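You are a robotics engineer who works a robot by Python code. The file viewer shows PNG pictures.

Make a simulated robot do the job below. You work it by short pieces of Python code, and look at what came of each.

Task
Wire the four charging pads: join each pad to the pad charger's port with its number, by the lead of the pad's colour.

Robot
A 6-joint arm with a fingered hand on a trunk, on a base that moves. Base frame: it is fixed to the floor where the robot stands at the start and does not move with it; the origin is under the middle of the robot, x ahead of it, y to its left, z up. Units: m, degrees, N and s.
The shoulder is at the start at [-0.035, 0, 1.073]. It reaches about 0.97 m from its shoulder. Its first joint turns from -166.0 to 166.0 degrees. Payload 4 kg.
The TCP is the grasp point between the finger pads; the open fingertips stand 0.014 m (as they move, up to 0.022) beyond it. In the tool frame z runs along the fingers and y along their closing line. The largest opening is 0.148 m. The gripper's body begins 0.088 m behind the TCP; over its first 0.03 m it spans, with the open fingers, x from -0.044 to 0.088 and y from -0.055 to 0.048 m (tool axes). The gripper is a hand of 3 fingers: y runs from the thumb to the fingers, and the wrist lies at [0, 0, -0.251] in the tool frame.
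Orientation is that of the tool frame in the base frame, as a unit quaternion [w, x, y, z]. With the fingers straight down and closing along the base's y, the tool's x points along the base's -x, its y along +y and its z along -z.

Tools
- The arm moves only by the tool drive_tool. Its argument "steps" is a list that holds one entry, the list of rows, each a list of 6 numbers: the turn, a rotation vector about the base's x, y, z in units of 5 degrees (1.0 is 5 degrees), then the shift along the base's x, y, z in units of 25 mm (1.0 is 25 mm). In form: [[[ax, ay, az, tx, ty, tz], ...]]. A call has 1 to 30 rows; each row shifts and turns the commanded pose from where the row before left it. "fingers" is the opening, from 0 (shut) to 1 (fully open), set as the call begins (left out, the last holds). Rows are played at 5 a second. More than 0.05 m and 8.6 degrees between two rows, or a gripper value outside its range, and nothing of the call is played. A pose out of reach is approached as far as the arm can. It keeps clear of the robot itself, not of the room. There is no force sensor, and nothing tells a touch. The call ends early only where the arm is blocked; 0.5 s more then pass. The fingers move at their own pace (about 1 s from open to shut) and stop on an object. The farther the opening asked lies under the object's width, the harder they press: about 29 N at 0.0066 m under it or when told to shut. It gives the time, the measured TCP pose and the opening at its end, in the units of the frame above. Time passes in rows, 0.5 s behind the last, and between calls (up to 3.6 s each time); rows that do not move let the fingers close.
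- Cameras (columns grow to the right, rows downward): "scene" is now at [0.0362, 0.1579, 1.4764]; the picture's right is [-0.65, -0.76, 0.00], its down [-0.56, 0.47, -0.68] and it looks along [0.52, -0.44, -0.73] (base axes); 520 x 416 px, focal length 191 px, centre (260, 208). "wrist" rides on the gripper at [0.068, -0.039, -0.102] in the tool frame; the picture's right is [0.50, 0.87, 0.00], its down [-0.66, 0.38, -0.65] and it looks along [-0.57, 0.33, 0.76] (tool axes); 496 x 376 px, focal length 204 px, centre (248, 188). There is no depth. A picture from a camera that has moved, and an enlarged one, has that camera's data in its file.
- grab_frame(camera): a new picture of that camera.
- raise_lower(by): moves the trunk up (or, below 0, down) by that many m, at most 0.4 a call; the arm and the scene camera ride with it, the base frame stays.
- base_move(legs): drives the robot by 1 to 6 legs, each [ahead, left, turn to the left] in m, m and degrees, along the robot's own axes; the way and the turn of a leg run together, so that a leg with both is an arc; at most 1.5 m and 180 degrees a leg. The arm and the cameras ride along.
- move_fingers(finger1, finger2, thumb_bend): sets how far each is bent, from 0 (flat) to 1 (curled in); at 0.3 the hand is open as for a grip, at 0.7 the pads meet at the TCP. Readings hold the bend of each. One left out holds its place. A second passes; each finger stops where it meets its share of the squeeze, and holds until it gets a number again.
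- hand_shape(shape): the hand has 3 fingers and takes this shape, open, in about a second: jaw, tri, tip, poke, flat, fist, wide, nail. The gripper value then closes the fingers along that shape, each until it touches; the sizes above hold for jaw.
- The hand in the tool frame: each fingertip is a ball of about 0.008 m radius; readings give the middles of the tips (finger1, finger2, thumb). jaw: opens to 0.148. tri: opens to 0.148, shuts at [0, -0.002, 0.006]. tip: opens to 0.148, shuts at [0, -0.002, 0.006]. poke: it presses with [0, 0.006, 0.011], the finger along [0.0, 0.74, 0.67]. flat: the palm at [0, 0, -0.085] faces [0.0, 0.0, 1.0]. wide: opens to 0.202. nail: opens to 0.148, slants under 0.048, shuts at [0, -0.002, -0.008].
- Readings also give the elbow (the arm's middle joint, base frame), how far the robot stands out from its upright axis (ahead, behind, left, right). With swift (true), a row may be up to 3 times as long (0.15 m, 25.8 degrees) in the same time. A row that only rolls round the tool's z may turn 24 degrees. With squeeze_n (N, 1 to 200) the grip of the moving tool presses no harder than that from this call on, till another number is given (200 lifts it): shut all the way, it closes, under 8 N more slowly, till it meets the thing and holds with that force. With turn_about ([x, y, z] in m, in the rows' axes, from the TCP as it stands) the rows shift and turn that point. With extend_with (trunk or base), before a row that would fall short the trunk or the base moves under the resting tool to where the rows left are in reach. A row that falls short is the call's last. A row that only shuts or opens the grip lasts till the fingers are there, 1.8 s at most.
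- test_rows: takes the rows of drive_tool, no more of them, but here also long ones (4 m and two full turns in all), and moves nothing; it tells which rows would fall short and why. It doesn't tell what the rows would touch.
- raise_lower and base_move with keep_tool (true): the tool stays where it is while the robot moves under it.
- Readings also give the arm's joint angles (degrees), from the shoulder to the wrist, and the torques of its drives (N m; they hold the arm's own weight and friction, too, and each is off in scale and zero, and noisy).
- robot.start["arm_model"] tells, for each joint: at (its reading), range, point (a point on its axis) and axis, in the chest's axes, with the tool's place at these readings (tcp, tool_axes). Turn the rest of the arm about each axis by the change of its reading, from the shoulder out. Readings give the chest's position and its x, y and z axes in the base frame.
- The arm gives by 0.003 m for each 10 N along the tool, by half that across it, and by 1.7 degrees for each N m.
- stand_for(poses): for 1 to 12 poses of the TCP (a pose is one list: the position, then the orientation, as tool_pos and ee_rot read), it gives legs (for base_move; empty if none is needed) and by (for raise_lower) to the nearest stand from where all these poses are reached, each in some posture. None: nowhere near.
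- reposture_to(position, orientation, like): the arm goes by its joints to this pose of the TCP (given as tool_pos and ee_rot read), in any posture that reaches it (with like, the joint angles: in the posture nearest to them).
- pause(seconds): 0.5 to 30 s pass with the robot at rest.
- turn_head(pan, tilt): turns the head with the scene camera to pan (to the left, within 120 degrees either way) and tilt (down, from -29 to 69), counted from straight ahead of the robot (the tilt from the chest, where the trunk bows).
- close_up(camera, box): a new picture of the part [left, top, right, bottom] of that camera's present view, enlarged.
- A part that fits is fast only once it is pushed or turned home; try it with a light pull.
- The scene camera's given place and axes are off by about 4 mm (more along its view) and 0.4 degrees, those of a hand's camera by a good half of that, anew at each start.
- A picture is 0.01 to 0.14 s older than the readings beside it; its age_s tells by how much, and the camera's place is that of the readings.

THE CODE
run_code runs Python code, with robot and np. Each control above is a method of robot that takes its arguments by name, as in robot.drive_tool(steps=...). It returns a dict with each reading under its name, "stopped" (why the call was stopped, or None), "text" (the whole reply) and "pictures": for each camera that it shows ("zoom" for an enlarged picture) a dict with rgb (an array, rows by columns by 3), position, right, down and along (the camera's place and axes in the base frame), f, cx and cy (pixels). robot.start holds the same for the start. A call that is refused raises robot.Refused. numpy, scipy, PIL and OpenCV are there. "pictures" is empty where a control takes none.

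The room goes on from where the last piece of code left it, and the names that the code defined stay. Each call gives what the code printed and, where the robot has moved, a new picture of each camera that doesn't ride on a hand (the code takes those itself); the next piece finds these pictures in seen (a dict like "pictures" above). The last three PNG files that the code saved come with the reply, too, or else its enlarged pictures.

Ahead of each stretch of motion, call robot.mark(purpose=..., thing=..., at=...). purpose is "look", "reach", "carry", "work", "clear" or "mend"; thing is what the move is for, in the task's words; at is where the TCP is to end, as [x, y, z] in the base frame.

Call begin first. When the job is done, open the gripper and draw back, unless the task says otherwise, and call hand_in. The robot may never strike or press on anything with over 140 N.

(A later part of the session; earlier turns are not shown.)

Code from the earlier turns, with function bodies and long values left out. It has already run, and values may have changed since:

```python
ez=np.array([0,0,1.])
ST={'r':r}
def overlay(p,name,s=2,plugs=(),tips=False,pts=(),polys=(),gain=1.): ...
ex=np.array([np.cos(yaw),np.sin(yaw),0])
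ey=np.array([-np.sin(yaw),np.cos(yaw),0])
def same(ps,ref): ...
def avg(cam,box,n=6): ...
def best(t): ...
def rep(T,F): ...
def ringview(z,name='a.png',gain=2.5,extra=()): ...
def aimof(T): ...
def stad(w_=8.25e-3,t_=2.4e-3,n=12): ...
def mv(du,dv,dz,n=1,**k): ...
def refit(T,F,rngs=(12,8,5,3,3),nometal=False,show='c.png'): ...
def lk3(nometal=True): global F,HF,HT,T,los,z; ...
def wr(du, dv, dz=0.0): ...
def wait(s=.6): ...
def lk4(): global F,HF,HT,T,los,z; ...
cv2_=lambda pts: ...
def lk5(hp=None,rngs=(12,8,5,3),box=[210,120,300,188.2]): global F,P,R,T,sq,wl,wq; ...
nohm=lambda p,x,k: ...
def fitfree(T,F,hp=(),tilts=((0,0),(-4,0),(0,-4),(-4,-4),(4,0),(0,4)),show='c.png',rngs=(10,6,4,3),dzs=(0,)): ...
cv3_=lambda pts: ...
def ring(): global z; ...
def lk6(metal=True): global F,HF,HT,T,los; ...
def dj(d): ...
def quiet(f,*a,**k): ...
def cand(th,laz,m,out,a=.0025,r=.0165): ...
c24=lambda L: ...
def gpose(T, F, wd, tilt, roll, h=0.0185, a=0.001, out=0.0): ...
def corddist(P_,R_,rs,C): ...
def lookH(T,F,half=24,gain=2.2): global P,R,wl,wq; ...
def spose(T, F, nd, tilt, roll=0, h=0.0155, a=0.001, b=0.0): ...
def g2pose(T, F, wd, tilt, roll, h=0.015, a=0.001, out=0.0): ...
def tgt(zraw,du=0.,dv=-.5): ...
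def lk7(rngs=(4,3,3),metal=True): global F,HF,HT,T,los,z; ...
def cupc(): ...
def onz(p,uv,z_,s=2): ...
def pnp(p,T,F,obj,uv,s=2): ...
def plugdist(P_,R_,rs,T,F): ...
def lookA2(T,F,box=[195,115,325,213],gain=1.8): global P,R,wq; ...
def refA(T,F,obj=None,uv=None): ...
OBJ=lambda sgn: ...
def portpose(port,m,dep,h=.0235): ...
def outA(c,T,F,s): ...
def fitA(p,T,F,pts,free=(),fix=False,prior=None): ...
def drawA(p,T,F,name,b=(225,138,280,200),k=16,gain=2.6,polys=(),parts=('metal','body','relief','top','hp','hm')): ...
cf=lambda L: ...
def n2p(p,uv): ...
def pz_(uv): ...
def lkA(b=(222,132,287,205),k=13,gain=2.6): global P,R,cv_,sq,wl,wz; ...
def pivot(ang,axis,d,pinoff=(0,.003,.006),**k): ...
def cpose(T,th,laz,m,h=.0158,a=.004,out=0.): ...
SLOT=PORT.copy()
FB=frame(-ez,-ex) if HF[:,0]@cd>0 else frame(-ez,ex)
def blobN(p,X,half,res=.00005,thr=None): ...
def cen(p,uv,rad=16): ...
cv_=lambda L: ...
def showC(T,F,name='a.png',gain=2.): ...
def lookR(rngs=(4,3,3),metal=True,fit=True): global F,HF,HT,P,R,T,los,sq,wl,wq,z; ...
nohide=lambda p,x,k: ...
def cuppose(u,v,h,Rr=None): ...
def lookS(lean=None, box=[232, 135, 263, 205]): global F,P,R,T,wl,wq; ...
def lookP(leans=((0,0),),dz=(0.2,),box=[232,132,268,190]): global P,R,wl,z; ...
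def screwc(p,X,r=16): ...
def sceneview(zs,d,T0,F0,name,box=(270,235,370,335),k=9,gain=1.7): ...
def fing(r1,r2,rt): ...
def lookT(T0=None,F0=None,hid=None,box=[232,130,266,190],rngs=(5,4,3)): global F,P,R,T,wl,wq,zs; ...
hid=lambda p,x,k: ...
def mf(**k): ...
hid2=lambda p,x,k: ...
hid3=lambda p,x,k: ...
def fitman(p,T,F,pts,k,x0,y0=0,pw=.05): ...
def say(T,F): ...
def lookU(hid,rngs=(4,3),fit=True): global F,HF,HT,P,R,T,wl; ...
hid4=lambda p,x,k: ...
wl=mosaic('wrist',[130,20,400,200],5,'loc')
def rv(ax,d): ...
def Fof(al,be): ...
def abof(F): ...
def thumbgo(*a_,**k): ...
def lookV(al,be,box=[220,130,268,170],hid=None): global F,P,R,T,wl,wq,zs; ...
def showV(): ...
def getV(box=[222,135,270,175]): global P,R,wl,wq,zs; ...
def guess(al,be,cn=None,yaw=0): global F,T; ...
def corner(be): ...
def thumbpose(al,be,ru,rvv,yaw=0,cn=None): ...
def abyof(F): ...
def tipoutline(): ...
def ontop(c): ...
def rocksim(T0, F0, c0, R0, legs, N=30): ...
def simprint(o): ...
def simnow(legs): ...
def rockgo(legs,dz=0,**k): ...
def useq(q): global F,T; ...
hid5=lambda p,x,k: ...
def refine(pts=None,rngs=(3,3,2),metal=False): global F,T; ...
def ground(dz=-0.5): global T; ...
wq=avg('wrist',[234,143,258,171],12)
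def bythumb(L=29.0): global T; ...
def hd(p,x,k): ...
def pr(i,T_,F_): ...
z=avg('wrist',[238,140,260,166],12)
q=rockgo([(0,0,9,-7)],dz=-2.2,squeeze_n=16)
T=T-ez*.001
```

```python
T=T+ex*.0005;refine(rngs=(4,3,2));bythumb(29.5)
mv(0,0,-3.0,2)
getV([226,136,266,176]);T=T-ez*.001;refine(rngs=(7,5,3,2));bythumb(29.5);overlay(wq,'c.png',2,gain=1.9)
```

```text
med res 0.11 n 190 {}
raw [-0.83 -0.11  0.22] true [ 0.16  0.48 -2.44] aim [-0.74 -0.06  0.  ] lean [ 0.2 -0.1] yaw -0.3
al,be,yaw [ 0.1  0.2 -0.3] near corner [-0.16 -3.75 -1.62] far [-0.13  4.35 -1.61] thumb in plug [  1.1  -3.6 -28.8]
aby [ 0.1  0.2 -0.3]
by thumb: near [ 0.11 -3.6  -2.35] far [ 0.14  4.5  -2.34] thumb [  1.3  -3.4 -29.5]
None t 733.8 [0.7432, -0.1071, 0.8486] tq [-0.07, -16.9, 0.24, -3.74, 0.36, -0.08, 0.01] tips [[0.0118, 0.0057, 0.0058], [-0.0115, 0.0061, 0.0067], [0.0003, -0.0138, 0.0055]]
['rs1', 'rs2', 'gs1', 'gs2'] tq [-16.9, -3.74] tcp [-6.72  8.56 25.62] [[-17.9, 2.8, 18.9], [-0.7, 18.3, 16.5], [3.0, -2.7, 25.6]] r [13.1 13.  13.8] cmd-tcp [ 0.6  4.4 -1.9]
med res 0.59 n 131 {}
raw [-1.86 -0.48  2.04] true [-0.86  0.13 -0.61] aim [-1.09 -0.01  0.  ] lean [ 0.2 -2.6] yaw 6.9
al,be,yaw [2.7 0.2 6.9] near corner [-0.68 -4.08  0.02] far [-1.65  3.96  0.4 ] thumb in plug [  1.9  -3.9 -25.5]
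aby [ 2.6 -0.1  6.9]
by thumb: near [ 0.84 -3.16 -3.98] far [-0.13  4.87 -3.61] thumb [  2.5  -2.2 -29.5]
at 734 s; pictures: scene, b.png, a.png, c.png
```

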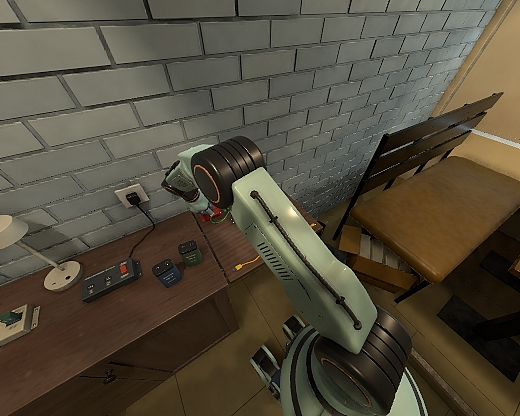

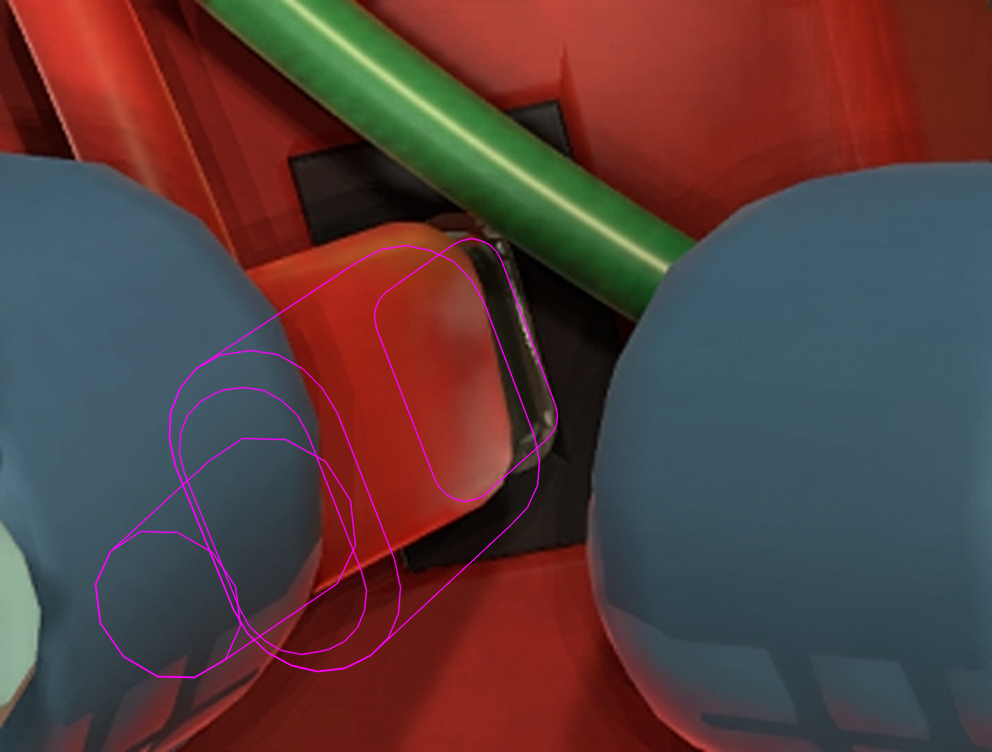

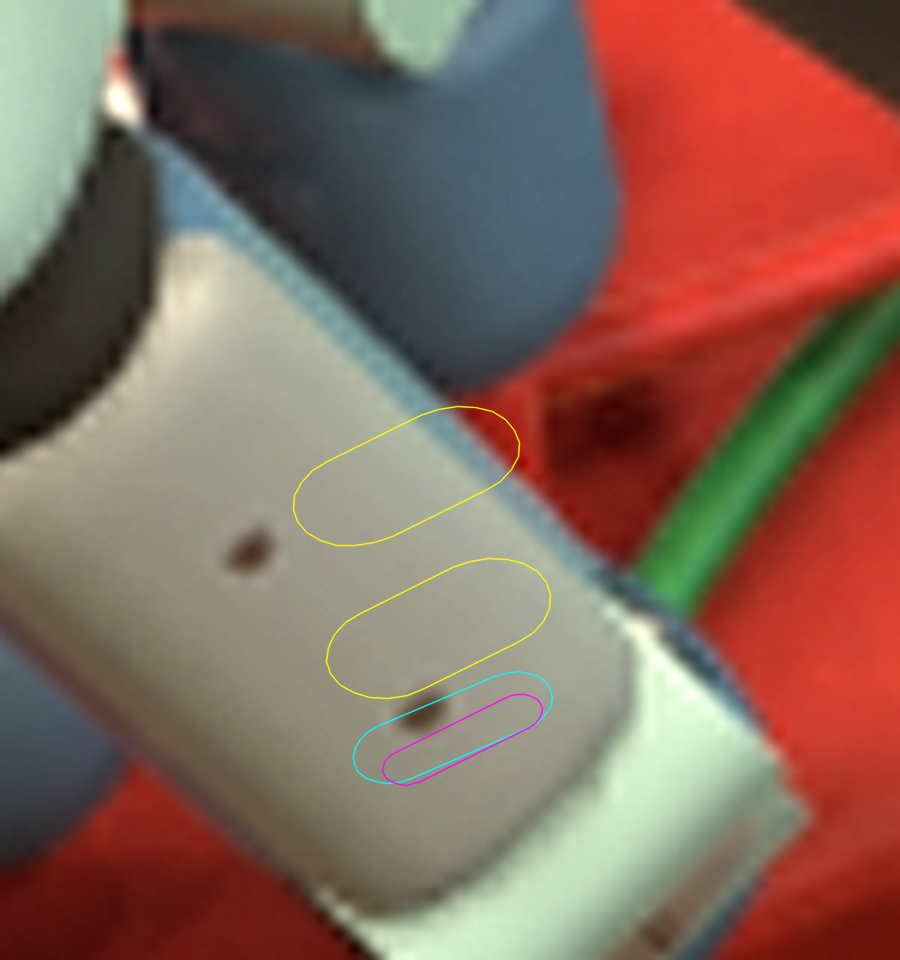

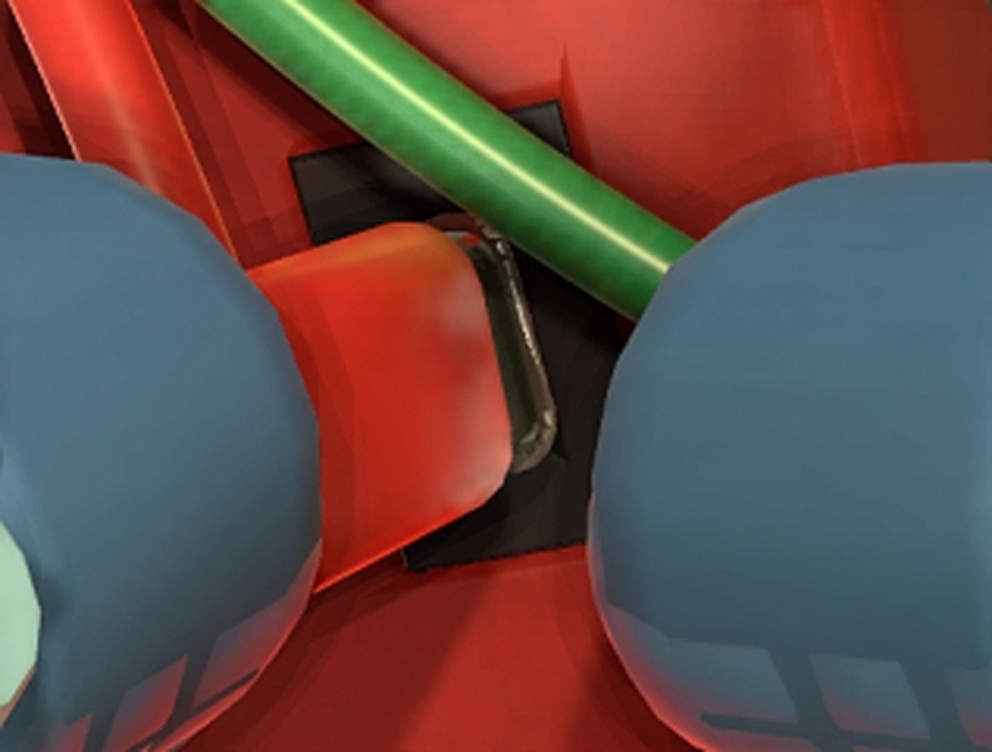

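```python
guess(10,4,cn=(0,-3.8,-2.6))
refine({'body':[(250,269),(320,246),(395,222),(430,226),(462,246),(482,290),(497,360),(509,440),(505,480),(480,508),(400,550),(316,592)],
 'rear1':[(300,290),(330,345),(348,430),(352,510)]});bythumb(29.5)
r=robot.pause(seconds=.5);ST['r']=r;print(r['t'],r['bend'],r['fingertips'],r['joint torques'])
```

```text
rms 1.1
man [ 9.1  0.7 -3.9]
raw [-0.6   0.15 -0.2 ] true [ 0.42  0.75 -2.85] aim [-0.68  0.1   0.  ] lean [ 0.1 -9.1] yaw -3.8
med res 0.2 n 196 {}
raw [-0.33  0.2  -1.33] true [ 0.68  0.8  -3.98] aim [-0.84 -0.1   0.  ] lean [ 1.  -8.4] yaw -0.7
al,be,yaw [ 8.4  1.  -0.7] near corner [ 0.31 -3.39 -3.75] far [ 0.42  4.62 -2.57] thumb in plug [ -1.   -2.1 -28.9]
aby [ 8.4  1.1 -0.7]
by thumb: near [ 0.52 -3.27 -4.3 ] far [ 0.63  4.75 -3.12] thumb [ -0.9  -1.9 -29.5]
734.6 [0.67, 0.67, 0.67] [[0.0118, 0.0057, 0.0058], [-0.0115, 0.0061, 0.0067], [0.0003, -0.0138, 0.0055]] [-0.36, -16.75, 0.01, -3.87, 0.58, 0.05, -0.01]
at 735 s; pictures: scene, b.png, a.png
```

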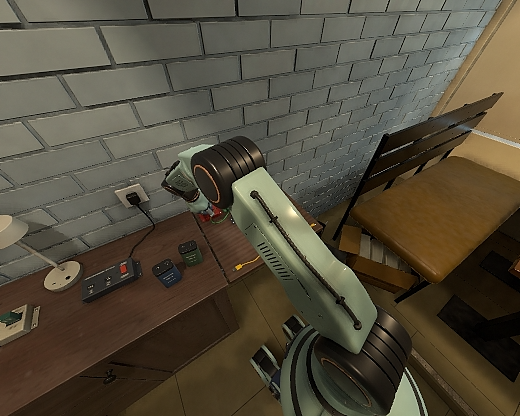

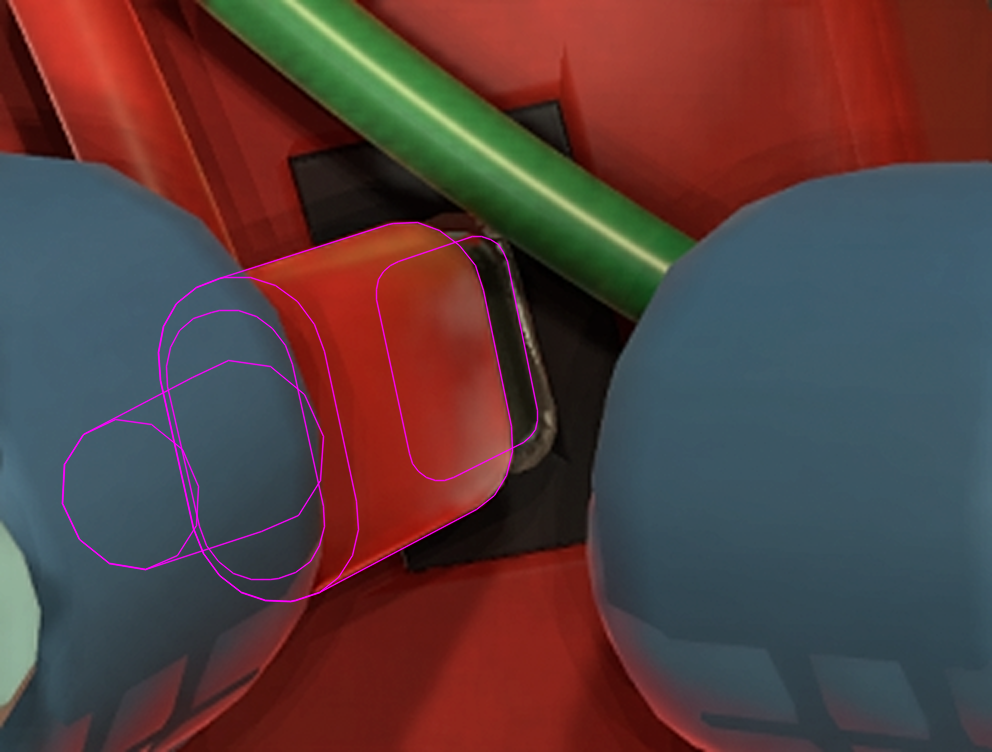

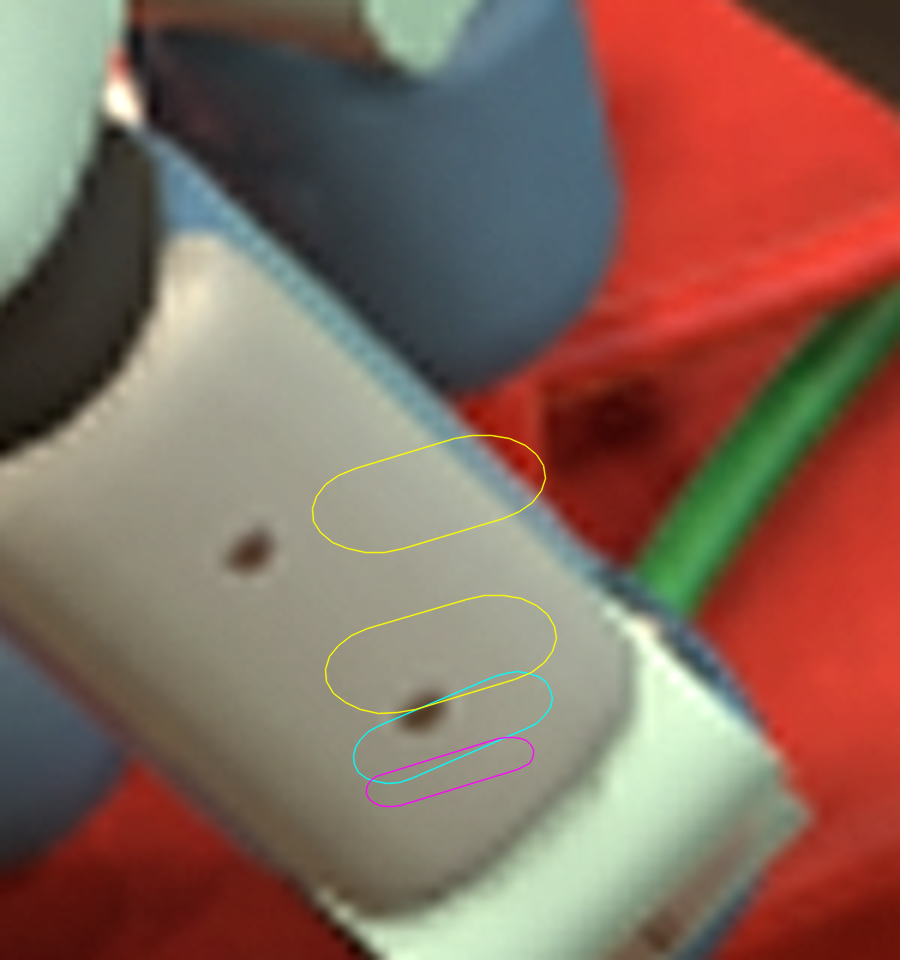

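```python
a,los=aimof(T);T=T-los*.0012
q=rockgo([(1.5,0,0,-7)],dz=-1.2)
getV([226,136,266,176]);useq(q);refine(rngs=(7,5,3,2));bythumb(29.5);overlay(wq,'c.png',2,gain=1.9)
```

```text
aby [ 8.4  1.1 -0.7] tip [ 0.16  0.49 -2.61] thumb [ 3.  -2.7 25.9] on top [ -1.   -2.3 -28.7] strut [6.8 4.8] mismatch 14.4
aby [ 1.5  0.  -0.7] tip [ 0.15  0.53 -3.07] thumb [ 2.6 -1.  25.6] on top [  0.8  -2.5 -28.7] strut [6.6 7.1] mismatch 10.9
rows 5 t 736.4 pos [ 0.744  -0.1044  0.8517] err mm [ 1.3 -1.6  3.9] deg [-0.03 -0.42 -0.33] j [-2.9, 41.0, 0.0, 78.2, -20.3, 42.9, -107.5] tq [0.39, -16.13, 0.14, -2.75, 0.53, 0.31, -0.06] bend [0.67, 0.67, 0.67] tips [[0.0118, 0.0057, 0.0058], [-0.0115, 0.0061, 0.0067], [0.0003, -0.0138, 0.0055]]
['rs1', 'rs2', 'gs1', 'gs2', 'three', 'rt'] tq [-16.13, -2.75] tcp [-6.08 11.42 26.99] [[-17.3, 6.5, 19.5], [-0.1, 22.2, 19.1], [3.6, 0.3, 25.5]] r [13.1 13.  13.8] cmd-tcp [-0.4  3.2 -3.3]
med res 0.2 n 207 {}
raw [-0.55 -0.12 -1.54] true [ 0.46  0.69 -4.13] aim [-1.15 -0.6   0.  ] lean [1.1 2.3] yaw 0.3
al,be,yaw [-2.3  1.1  0.3] near corner [ 0.17 -3.6  -3.16] far [ 0.12  4.49 -3.49] thumb in plug [  1.3  -2.9 -28.9]
aby [-2.3  1.1  0.3]
by thumb: near [ 0.41 -3.41 -3.77] far [ 0.36  4.68 -4.1 ] thumb [  1.6  -2.7 -29.5]
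at 736 s; pictures: scene, b.png, a.png, c.png
```

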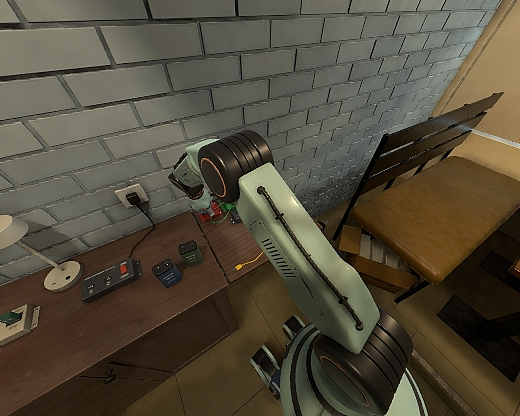

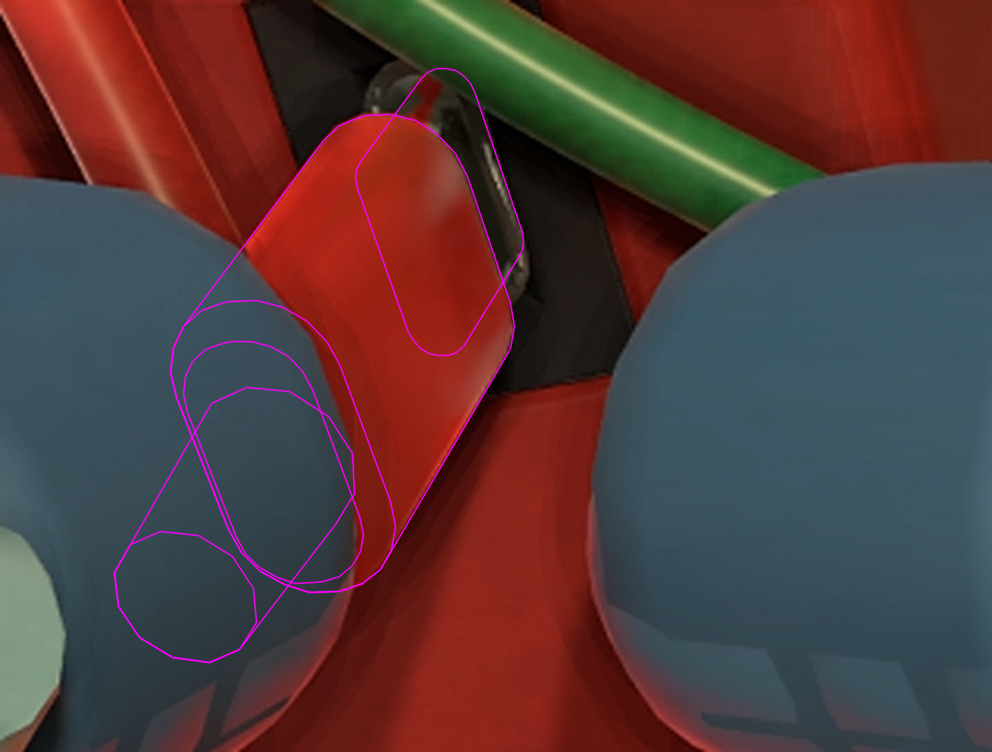

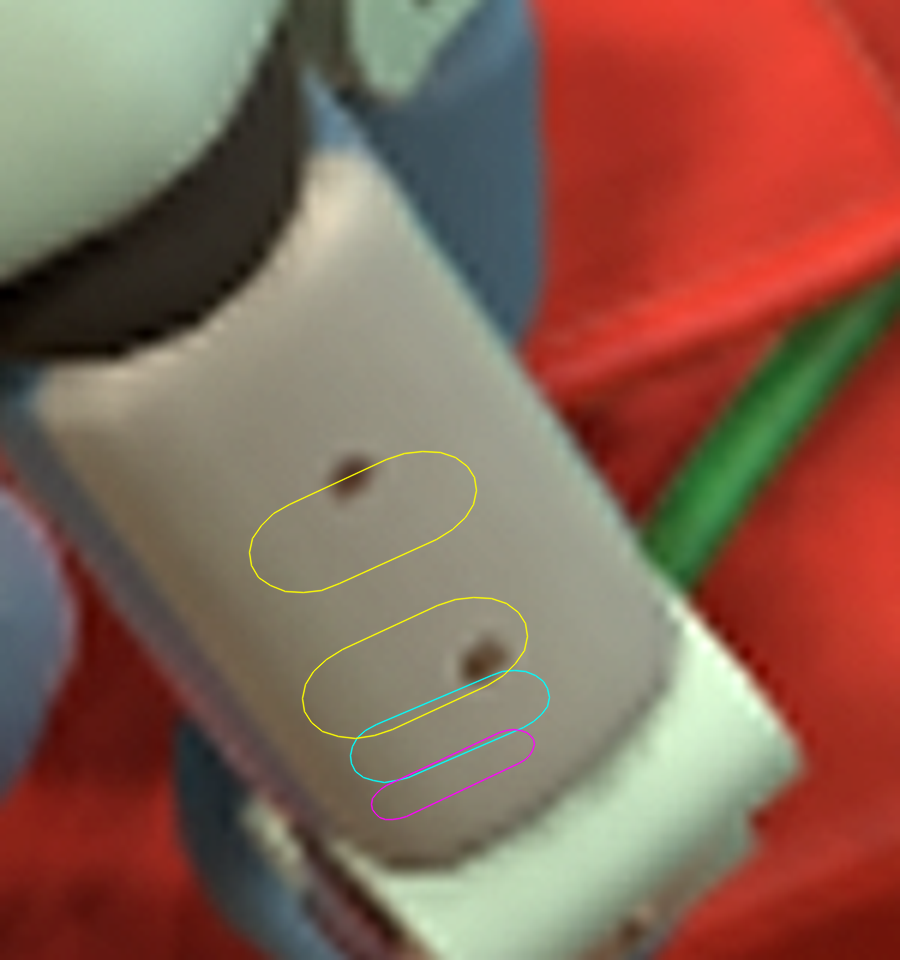

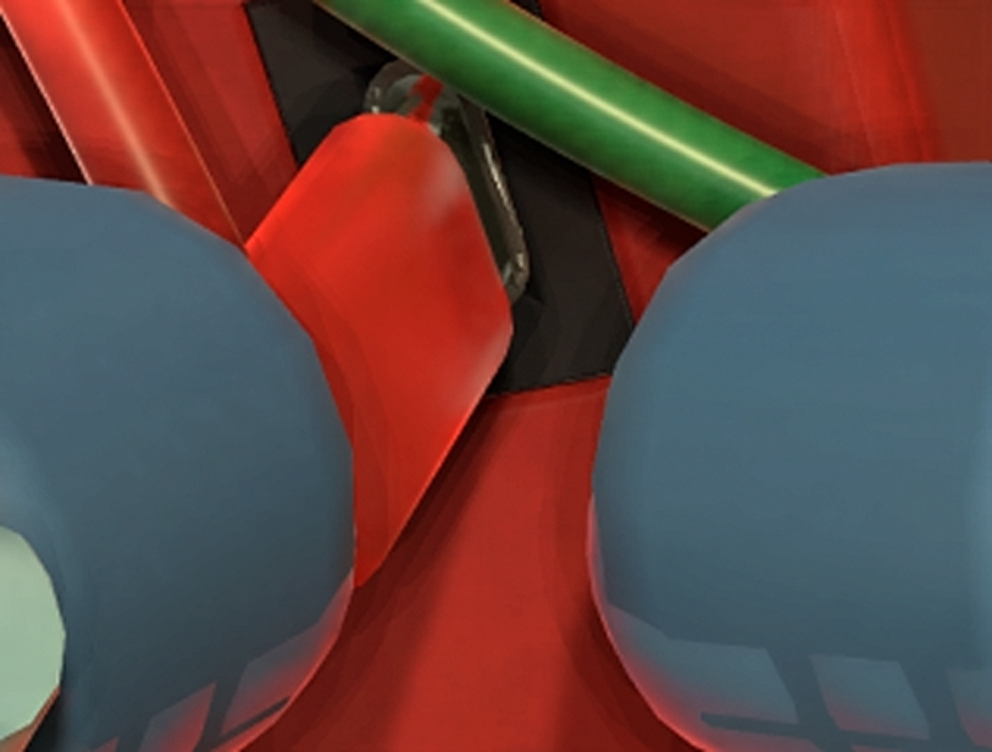

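```python
mv(-0.3,0.0,-2.6,2)
getV([226,132,266,176]);T=T-ez*.0005;refine(rngs=(8,6,4,2));bythumb(29.5);overlay(wq,'c.png',2,gain=1.9)
```

```text
None t 737.1 [0.7456, -0.105, 0.85] tq [0.12, -13.43, 0.31, -0.86, 0.6, 0.55, 0.07] tips [[0.0118, 0.0057, 0.0058], [-0.0115, 0.0061, 0.0067], [-0.0002, -0.0131, 0.0052]]
['rs1', 'rs2', 'gs1', 'gs2', 'three', 'rt'] tq [-13.43, -0.86] tcp [-5.73 12.07 25.98] [[-16.9, 7.1, 18.5], [0.3, 22.9, 18.1], [3.9, 1.8, 24.7]] r [13.1 13.  13.1] cmd-tcp [-1.1  2.6 -4.9]
med res 0.12 n 147 {}
raw [-1.32 -0.95 -1.27] true [-0.31 -0.16 -3.87] aim [-1.81 -1.33  0.  ] lean [3.5 6.9] yaw -0.9
al,be,yaw [-7.   3.5 -0.7] near corner [-0.67 -4.42 -2.57] far [-0.58  3.62 -3.55] thumb in plug [  1.1  -2.8 -28. ]
aby [-7.   3.4 -0.7]
by thumb: near [-0.06 -3.94 -4.14] far [ 0.03  4.1  -5.13] thumb [  1.8  -2.1 -29.5]
at 737 s; pictures: scene, b.png, a.png, c.png
```

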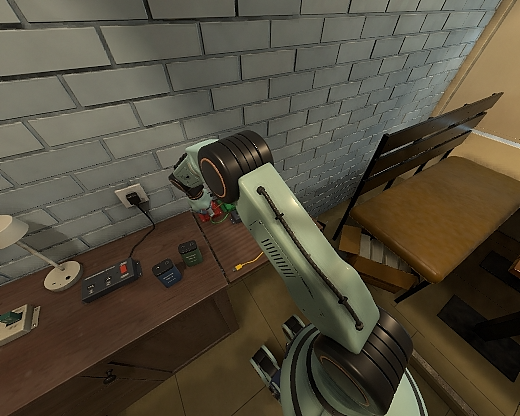

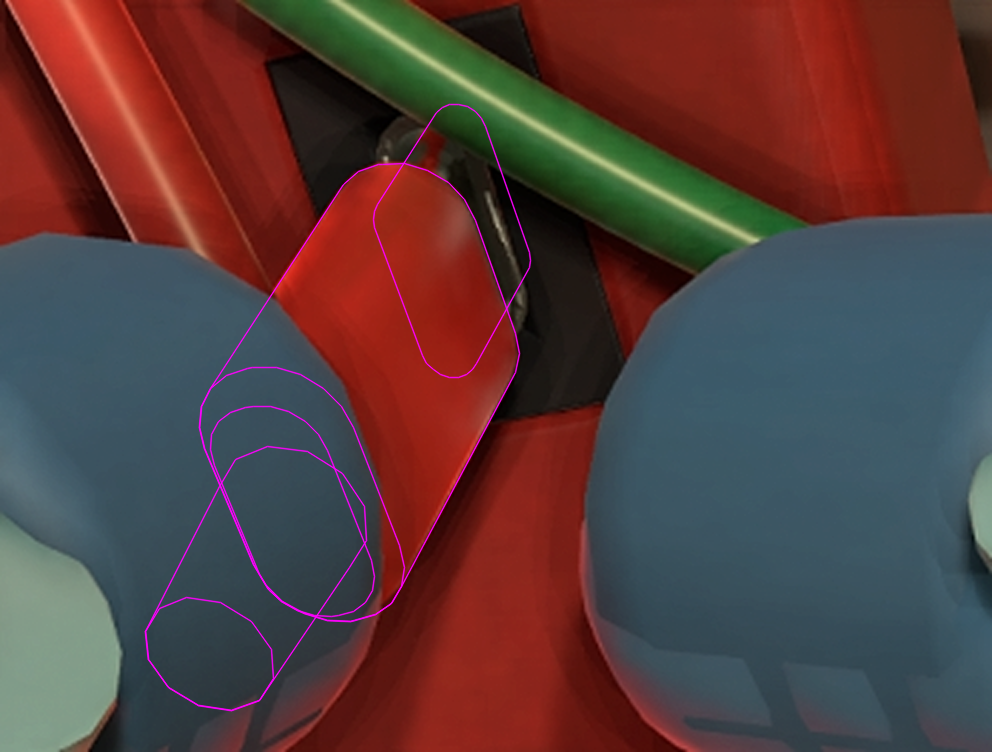

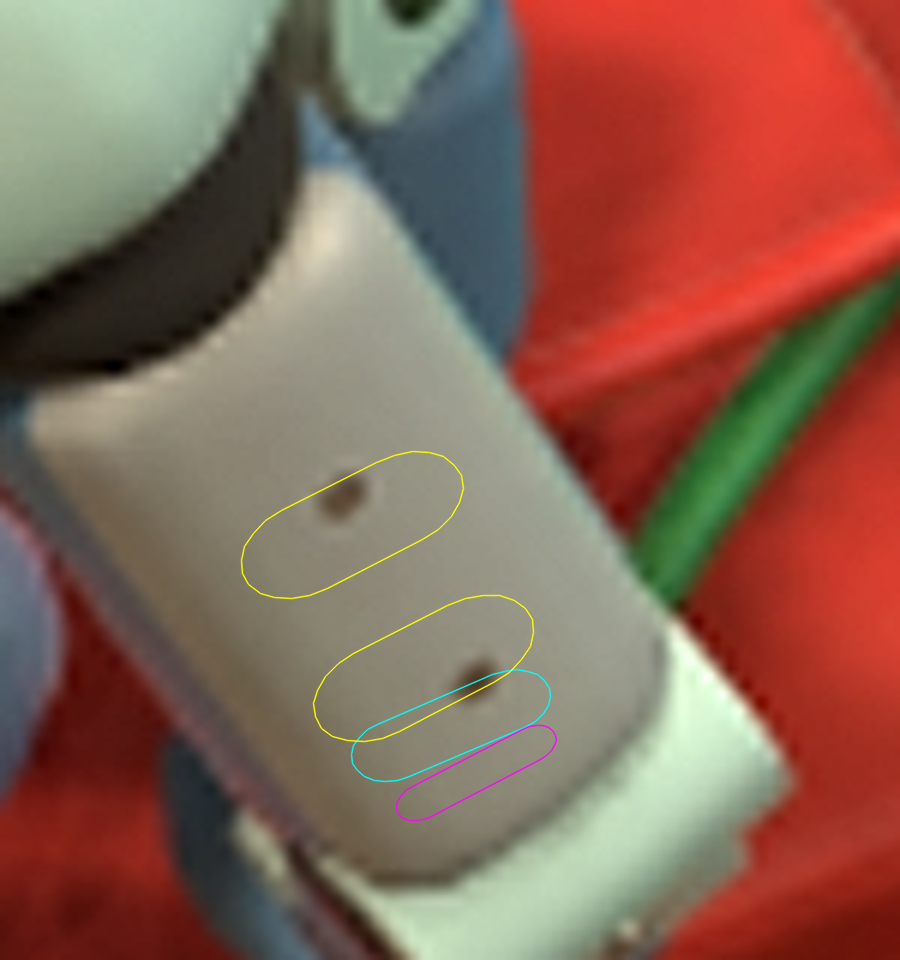

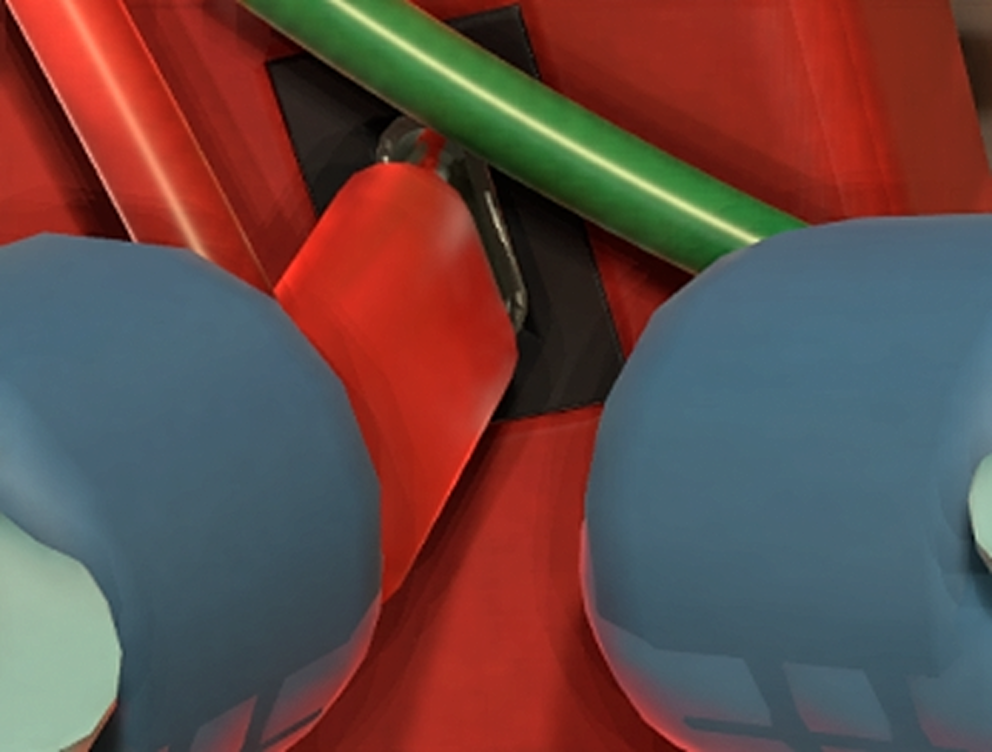

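```python
mv(-0.9,-1.4,-2.0,2)
getV([226,132,266,176]);guess(0,0,cn=(.1,-4.0,-5.5));refine(rngs=(9,6,4,2));bythumb(29.0);overlay(wq,'c.png',2,gain=1.9)
```

```text
None t 737.9 [0.7436, -0.1059, 0.8475] tq [0.69, -14.65, 0.33, -1.8, 0.56, 0.46, -0.02] tips [[0.0118, 0.0057, 0.0058], [-0.0115, 0.0061, 0.0067], [-0.0003, -0.012, 0.0061]]
['rs1', 'rs2', 'gs1', 'three', 'rt'] tq [-14.65, -1.8] tcp [-6.62 10.58 23.39] [[-17.8, 5.6, 15.9], [-0.6, 21.4, 15.5], [2.5, 1.0, 20.9]] r [13.1 13.  12. ] cmd-tcp [-1.1  2.6 -4.3]
med res 0.34 n 105 {}
raw [ 0.04  1.96 -7.72] true [  1.05   2.81 -10.3 ] aim [-2.98 -0.56  0.  ] lean [ 0.6 -7.1] yaw 2.8
al,be,yaw [7.1 0.6 2.8] near corner [  0.93  -1.47 -10.  ] far [ 0.54  6.56 -9.  ] thumb in plug [ -2.2  -1.6 -30.4]
aby [7.1 0.3 2.8]
by thumb: near [ 0.41 -1.91 -8.66] far [ 0.01  6.12 -7.65] thumb [ -2.4  -2.1 -29. ]
at 738 s; pictures: scene, b.png, a.png, c.png
```

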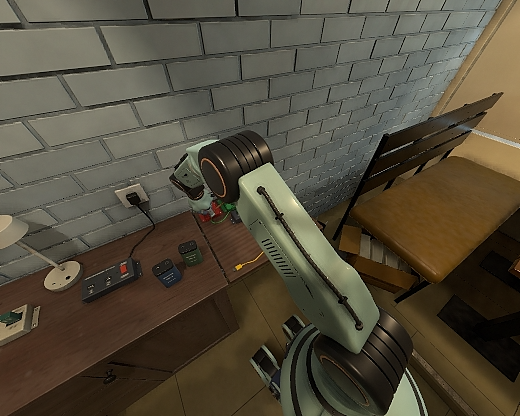

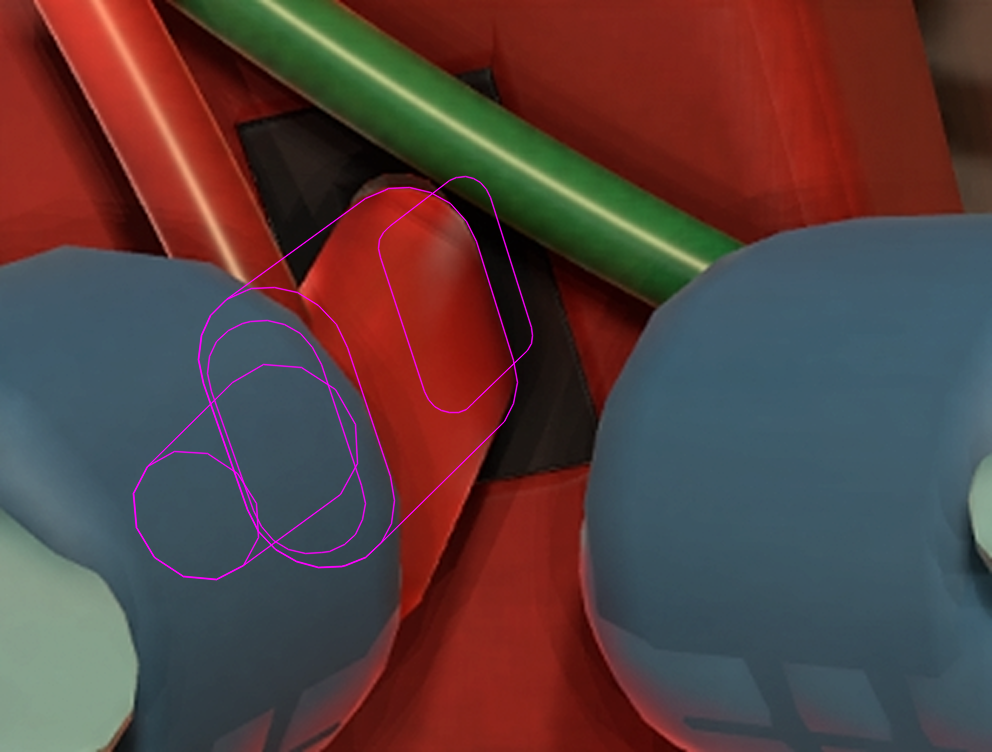

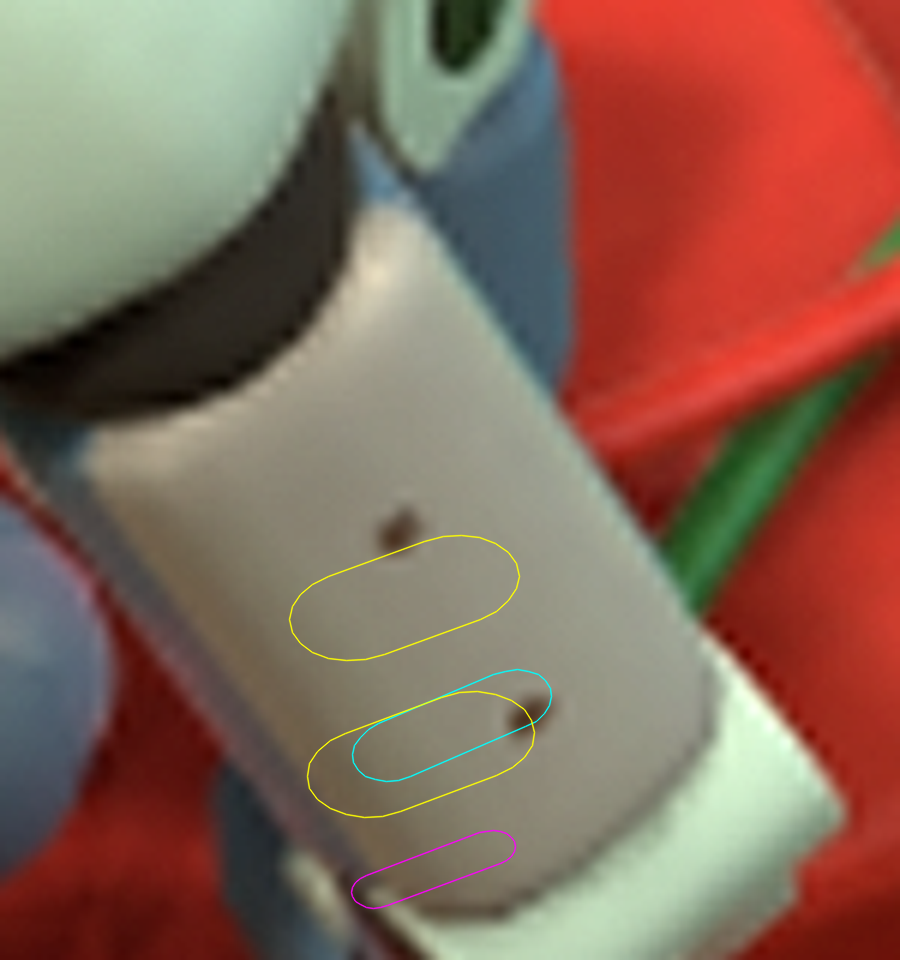

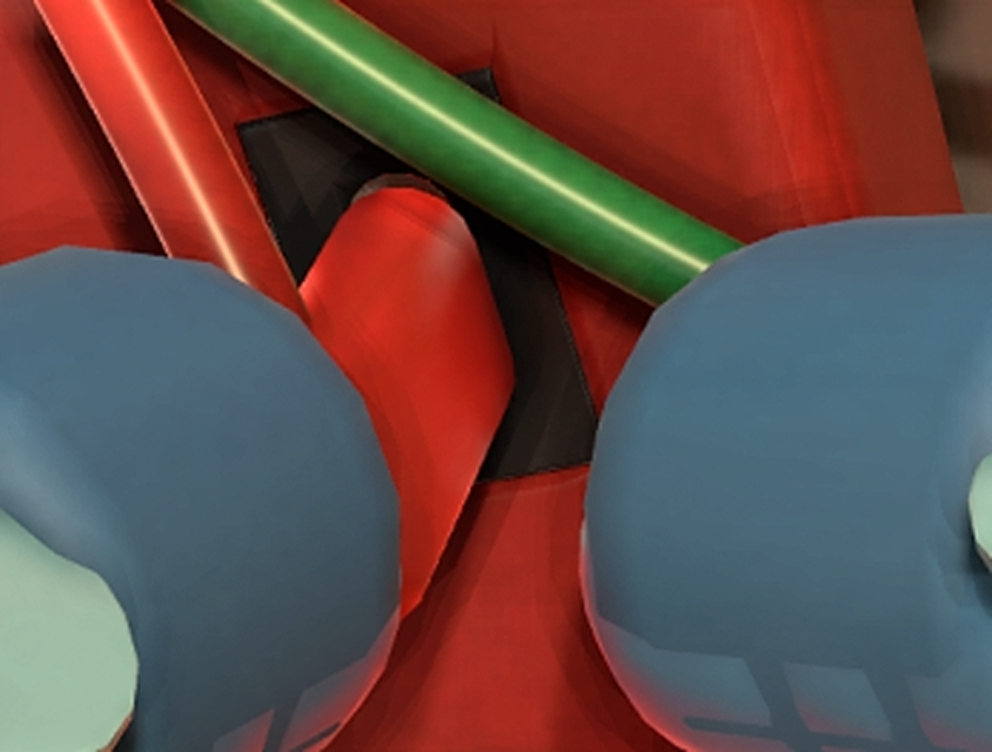

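```python
mv(0.2,-1.2,-2.2,2)
getV([226,132,266,176]);guess(-2,0,cn=(.1,-4.0,-7.2));refine(rngs=(5,4,3,2));bythumb(28.5);overlay(wq,'c.png',2,gain=1.9)
```

```text
None t 738.5 [0.744, -0.1065, 0.8452] tq [0.41, -13.07, 0.29, -0.78, 0.68, 0.46, 0.02] tips [[0.0118, 0.0057, 0.0058], [-0.0115, 0.0061, 0.0067], [0.0001, -0.0136, 0.0049]]
['rs1', 'rs2', 'gs1', 'three', 'rt'] tq [-13.07, -0.78] tcp [-6.83  9.64 21.92] [[-18.0, 4.7, 14.4], [-0.8, 20.4, 14.1], [2.8, -1.1, 21.0]] r [13.1 13.  13.6] cmd-tcp [-0.7  2.4 -5.1]
med res 0.13 n 153 {}
raw [-0.88 -0.59 -5.33] true [ 0.15  0.25 -7.91] aim [-3.01 -2.33  0.  ] lean [-0.9  1.3] yaw -2.0
al,be,yaw [-1.2 -0.9 -2. ] near corner [-0.31 -4.06 -7.02] far [-0.02  4.03 -7.2 ] thumb in plug [  1.6  -3.4 -28.1]
aby [-1.2 -0.9 -2. ]
by thumb: near [-0.14 -3.92 -7.45] far [ 0.15  4.17 -7.62] thumb [  1.7  -3.3 -28.5]
at 739 s; pictures: scene, b.png, a.png, c.png
```

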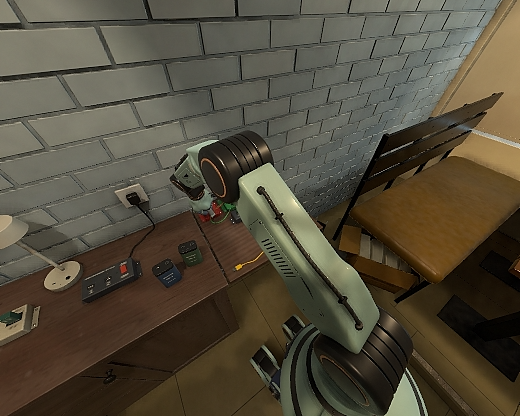

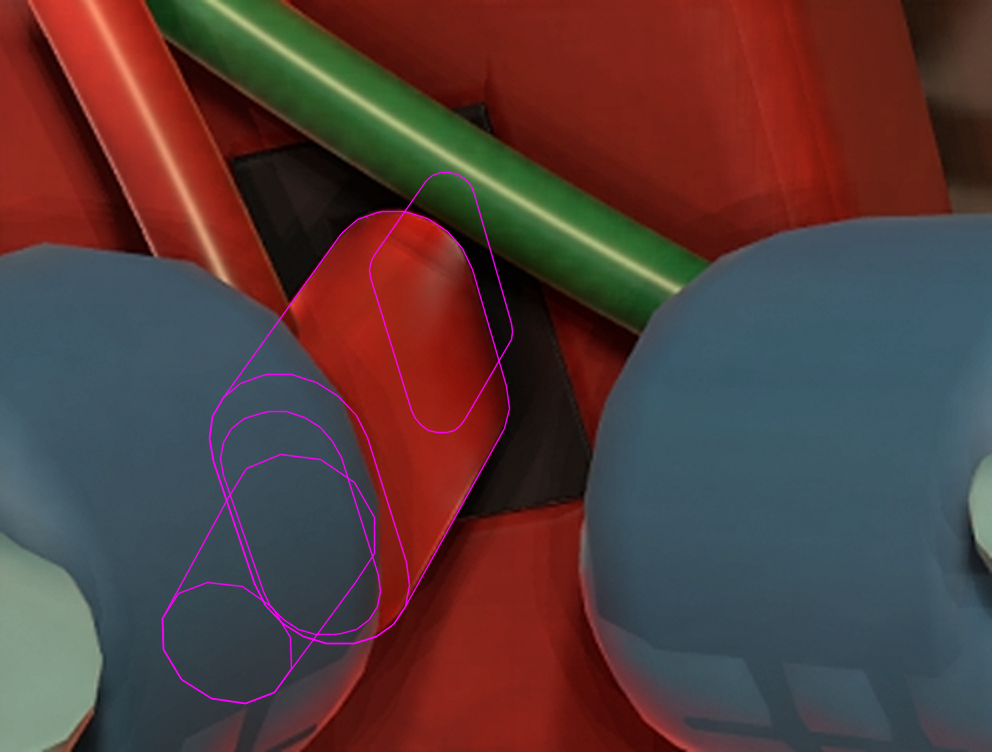

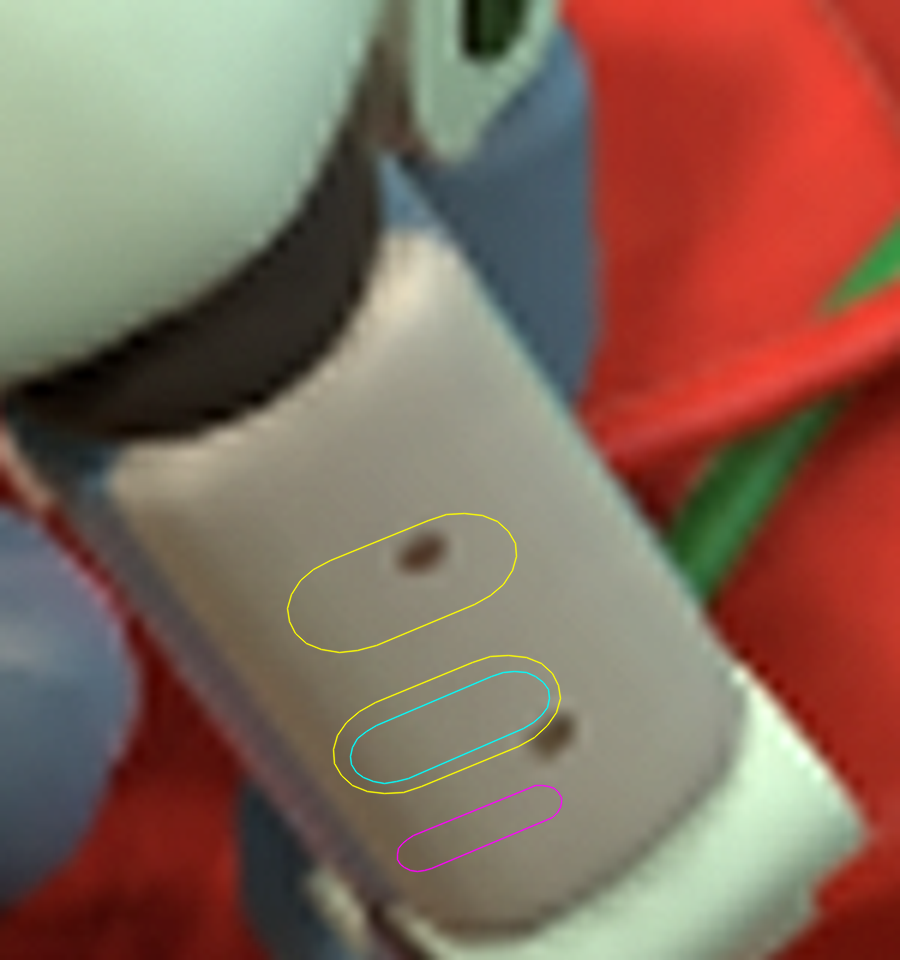

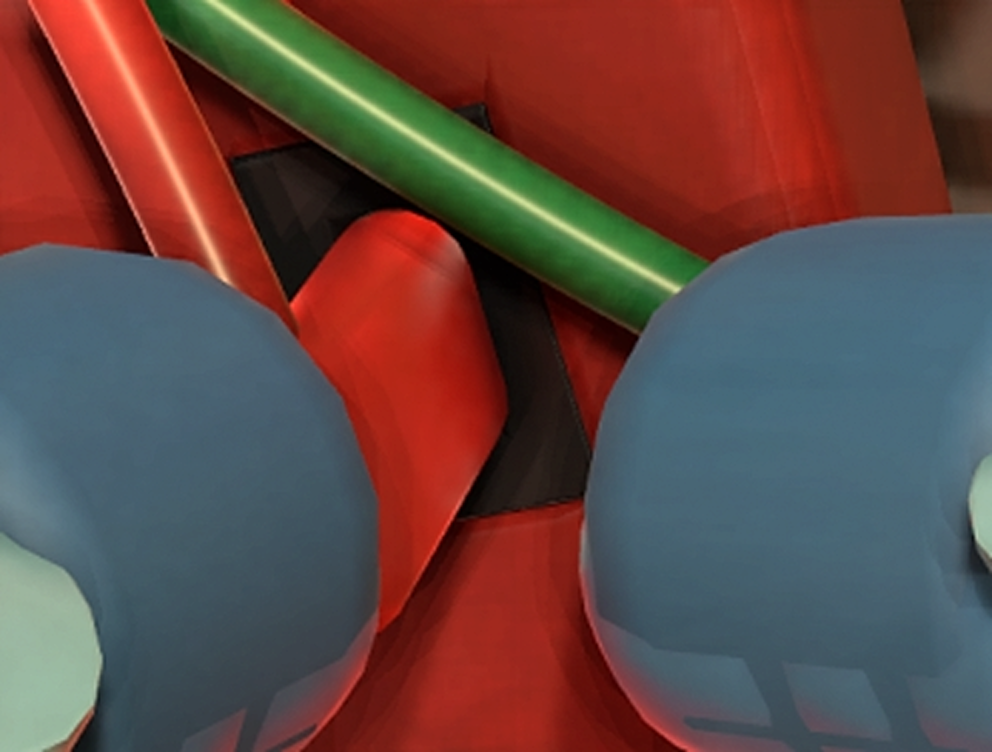

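```python
mv(0.0,0.4,-2.2,2)
getV([226,132,266,176]);refine(rngs=(5,4,3,2));bythumb(28.5);overlay(wq,'c.png',2,gain=1.9)
```

```text
None t 739.3 [0.7437, -0.1067, 0.8457] tq [-0.5, -9.38, 0.23, 1.08, 0.99, 0.79, 0.03] tips [[0.0118, 0.0057, 0.0058], [-0.0115, 0.0061, 0.0067], [0.0001, -0.0122, 0.0058]]
['rs1', 'rs2', 'gs1', 'three', 'rt'] tq [-9.38, 1.08] tcp [-6.87  9.53 22.59] [[-18.0, 4.6, 15.1], [-0.8, 20.3, 14.7], [2.1, -0.4, 20.5]] r [13.1 13.  12.2] cmd-tcp [-0.6  2.9 -8. ]
med res 0.14 n 140 {}
raw [-1.03 -0.5  -5.19] true [-0.    0.34 -7.76] aim [-3.1  -2.18  0.  ] lean [0.4 0.1] yaw -2.1
al,be,yaw [-0.1  0.4 -2.1] near corner [-0.47 -3.97 -6.96] far [-0.17  4.13 -6.97] thumb in plug [  0.4  -2.2 -27.5]
aby [-0.1  0.4 -2.1]
by thumb: near [-0.06 -3.63 -7.99] far [ 0.24  4.46 -8.  ] thumb [  0.8  -1.8 -28.5]
at 739 s; pictures: scene, b.png, a.png, c.png
```

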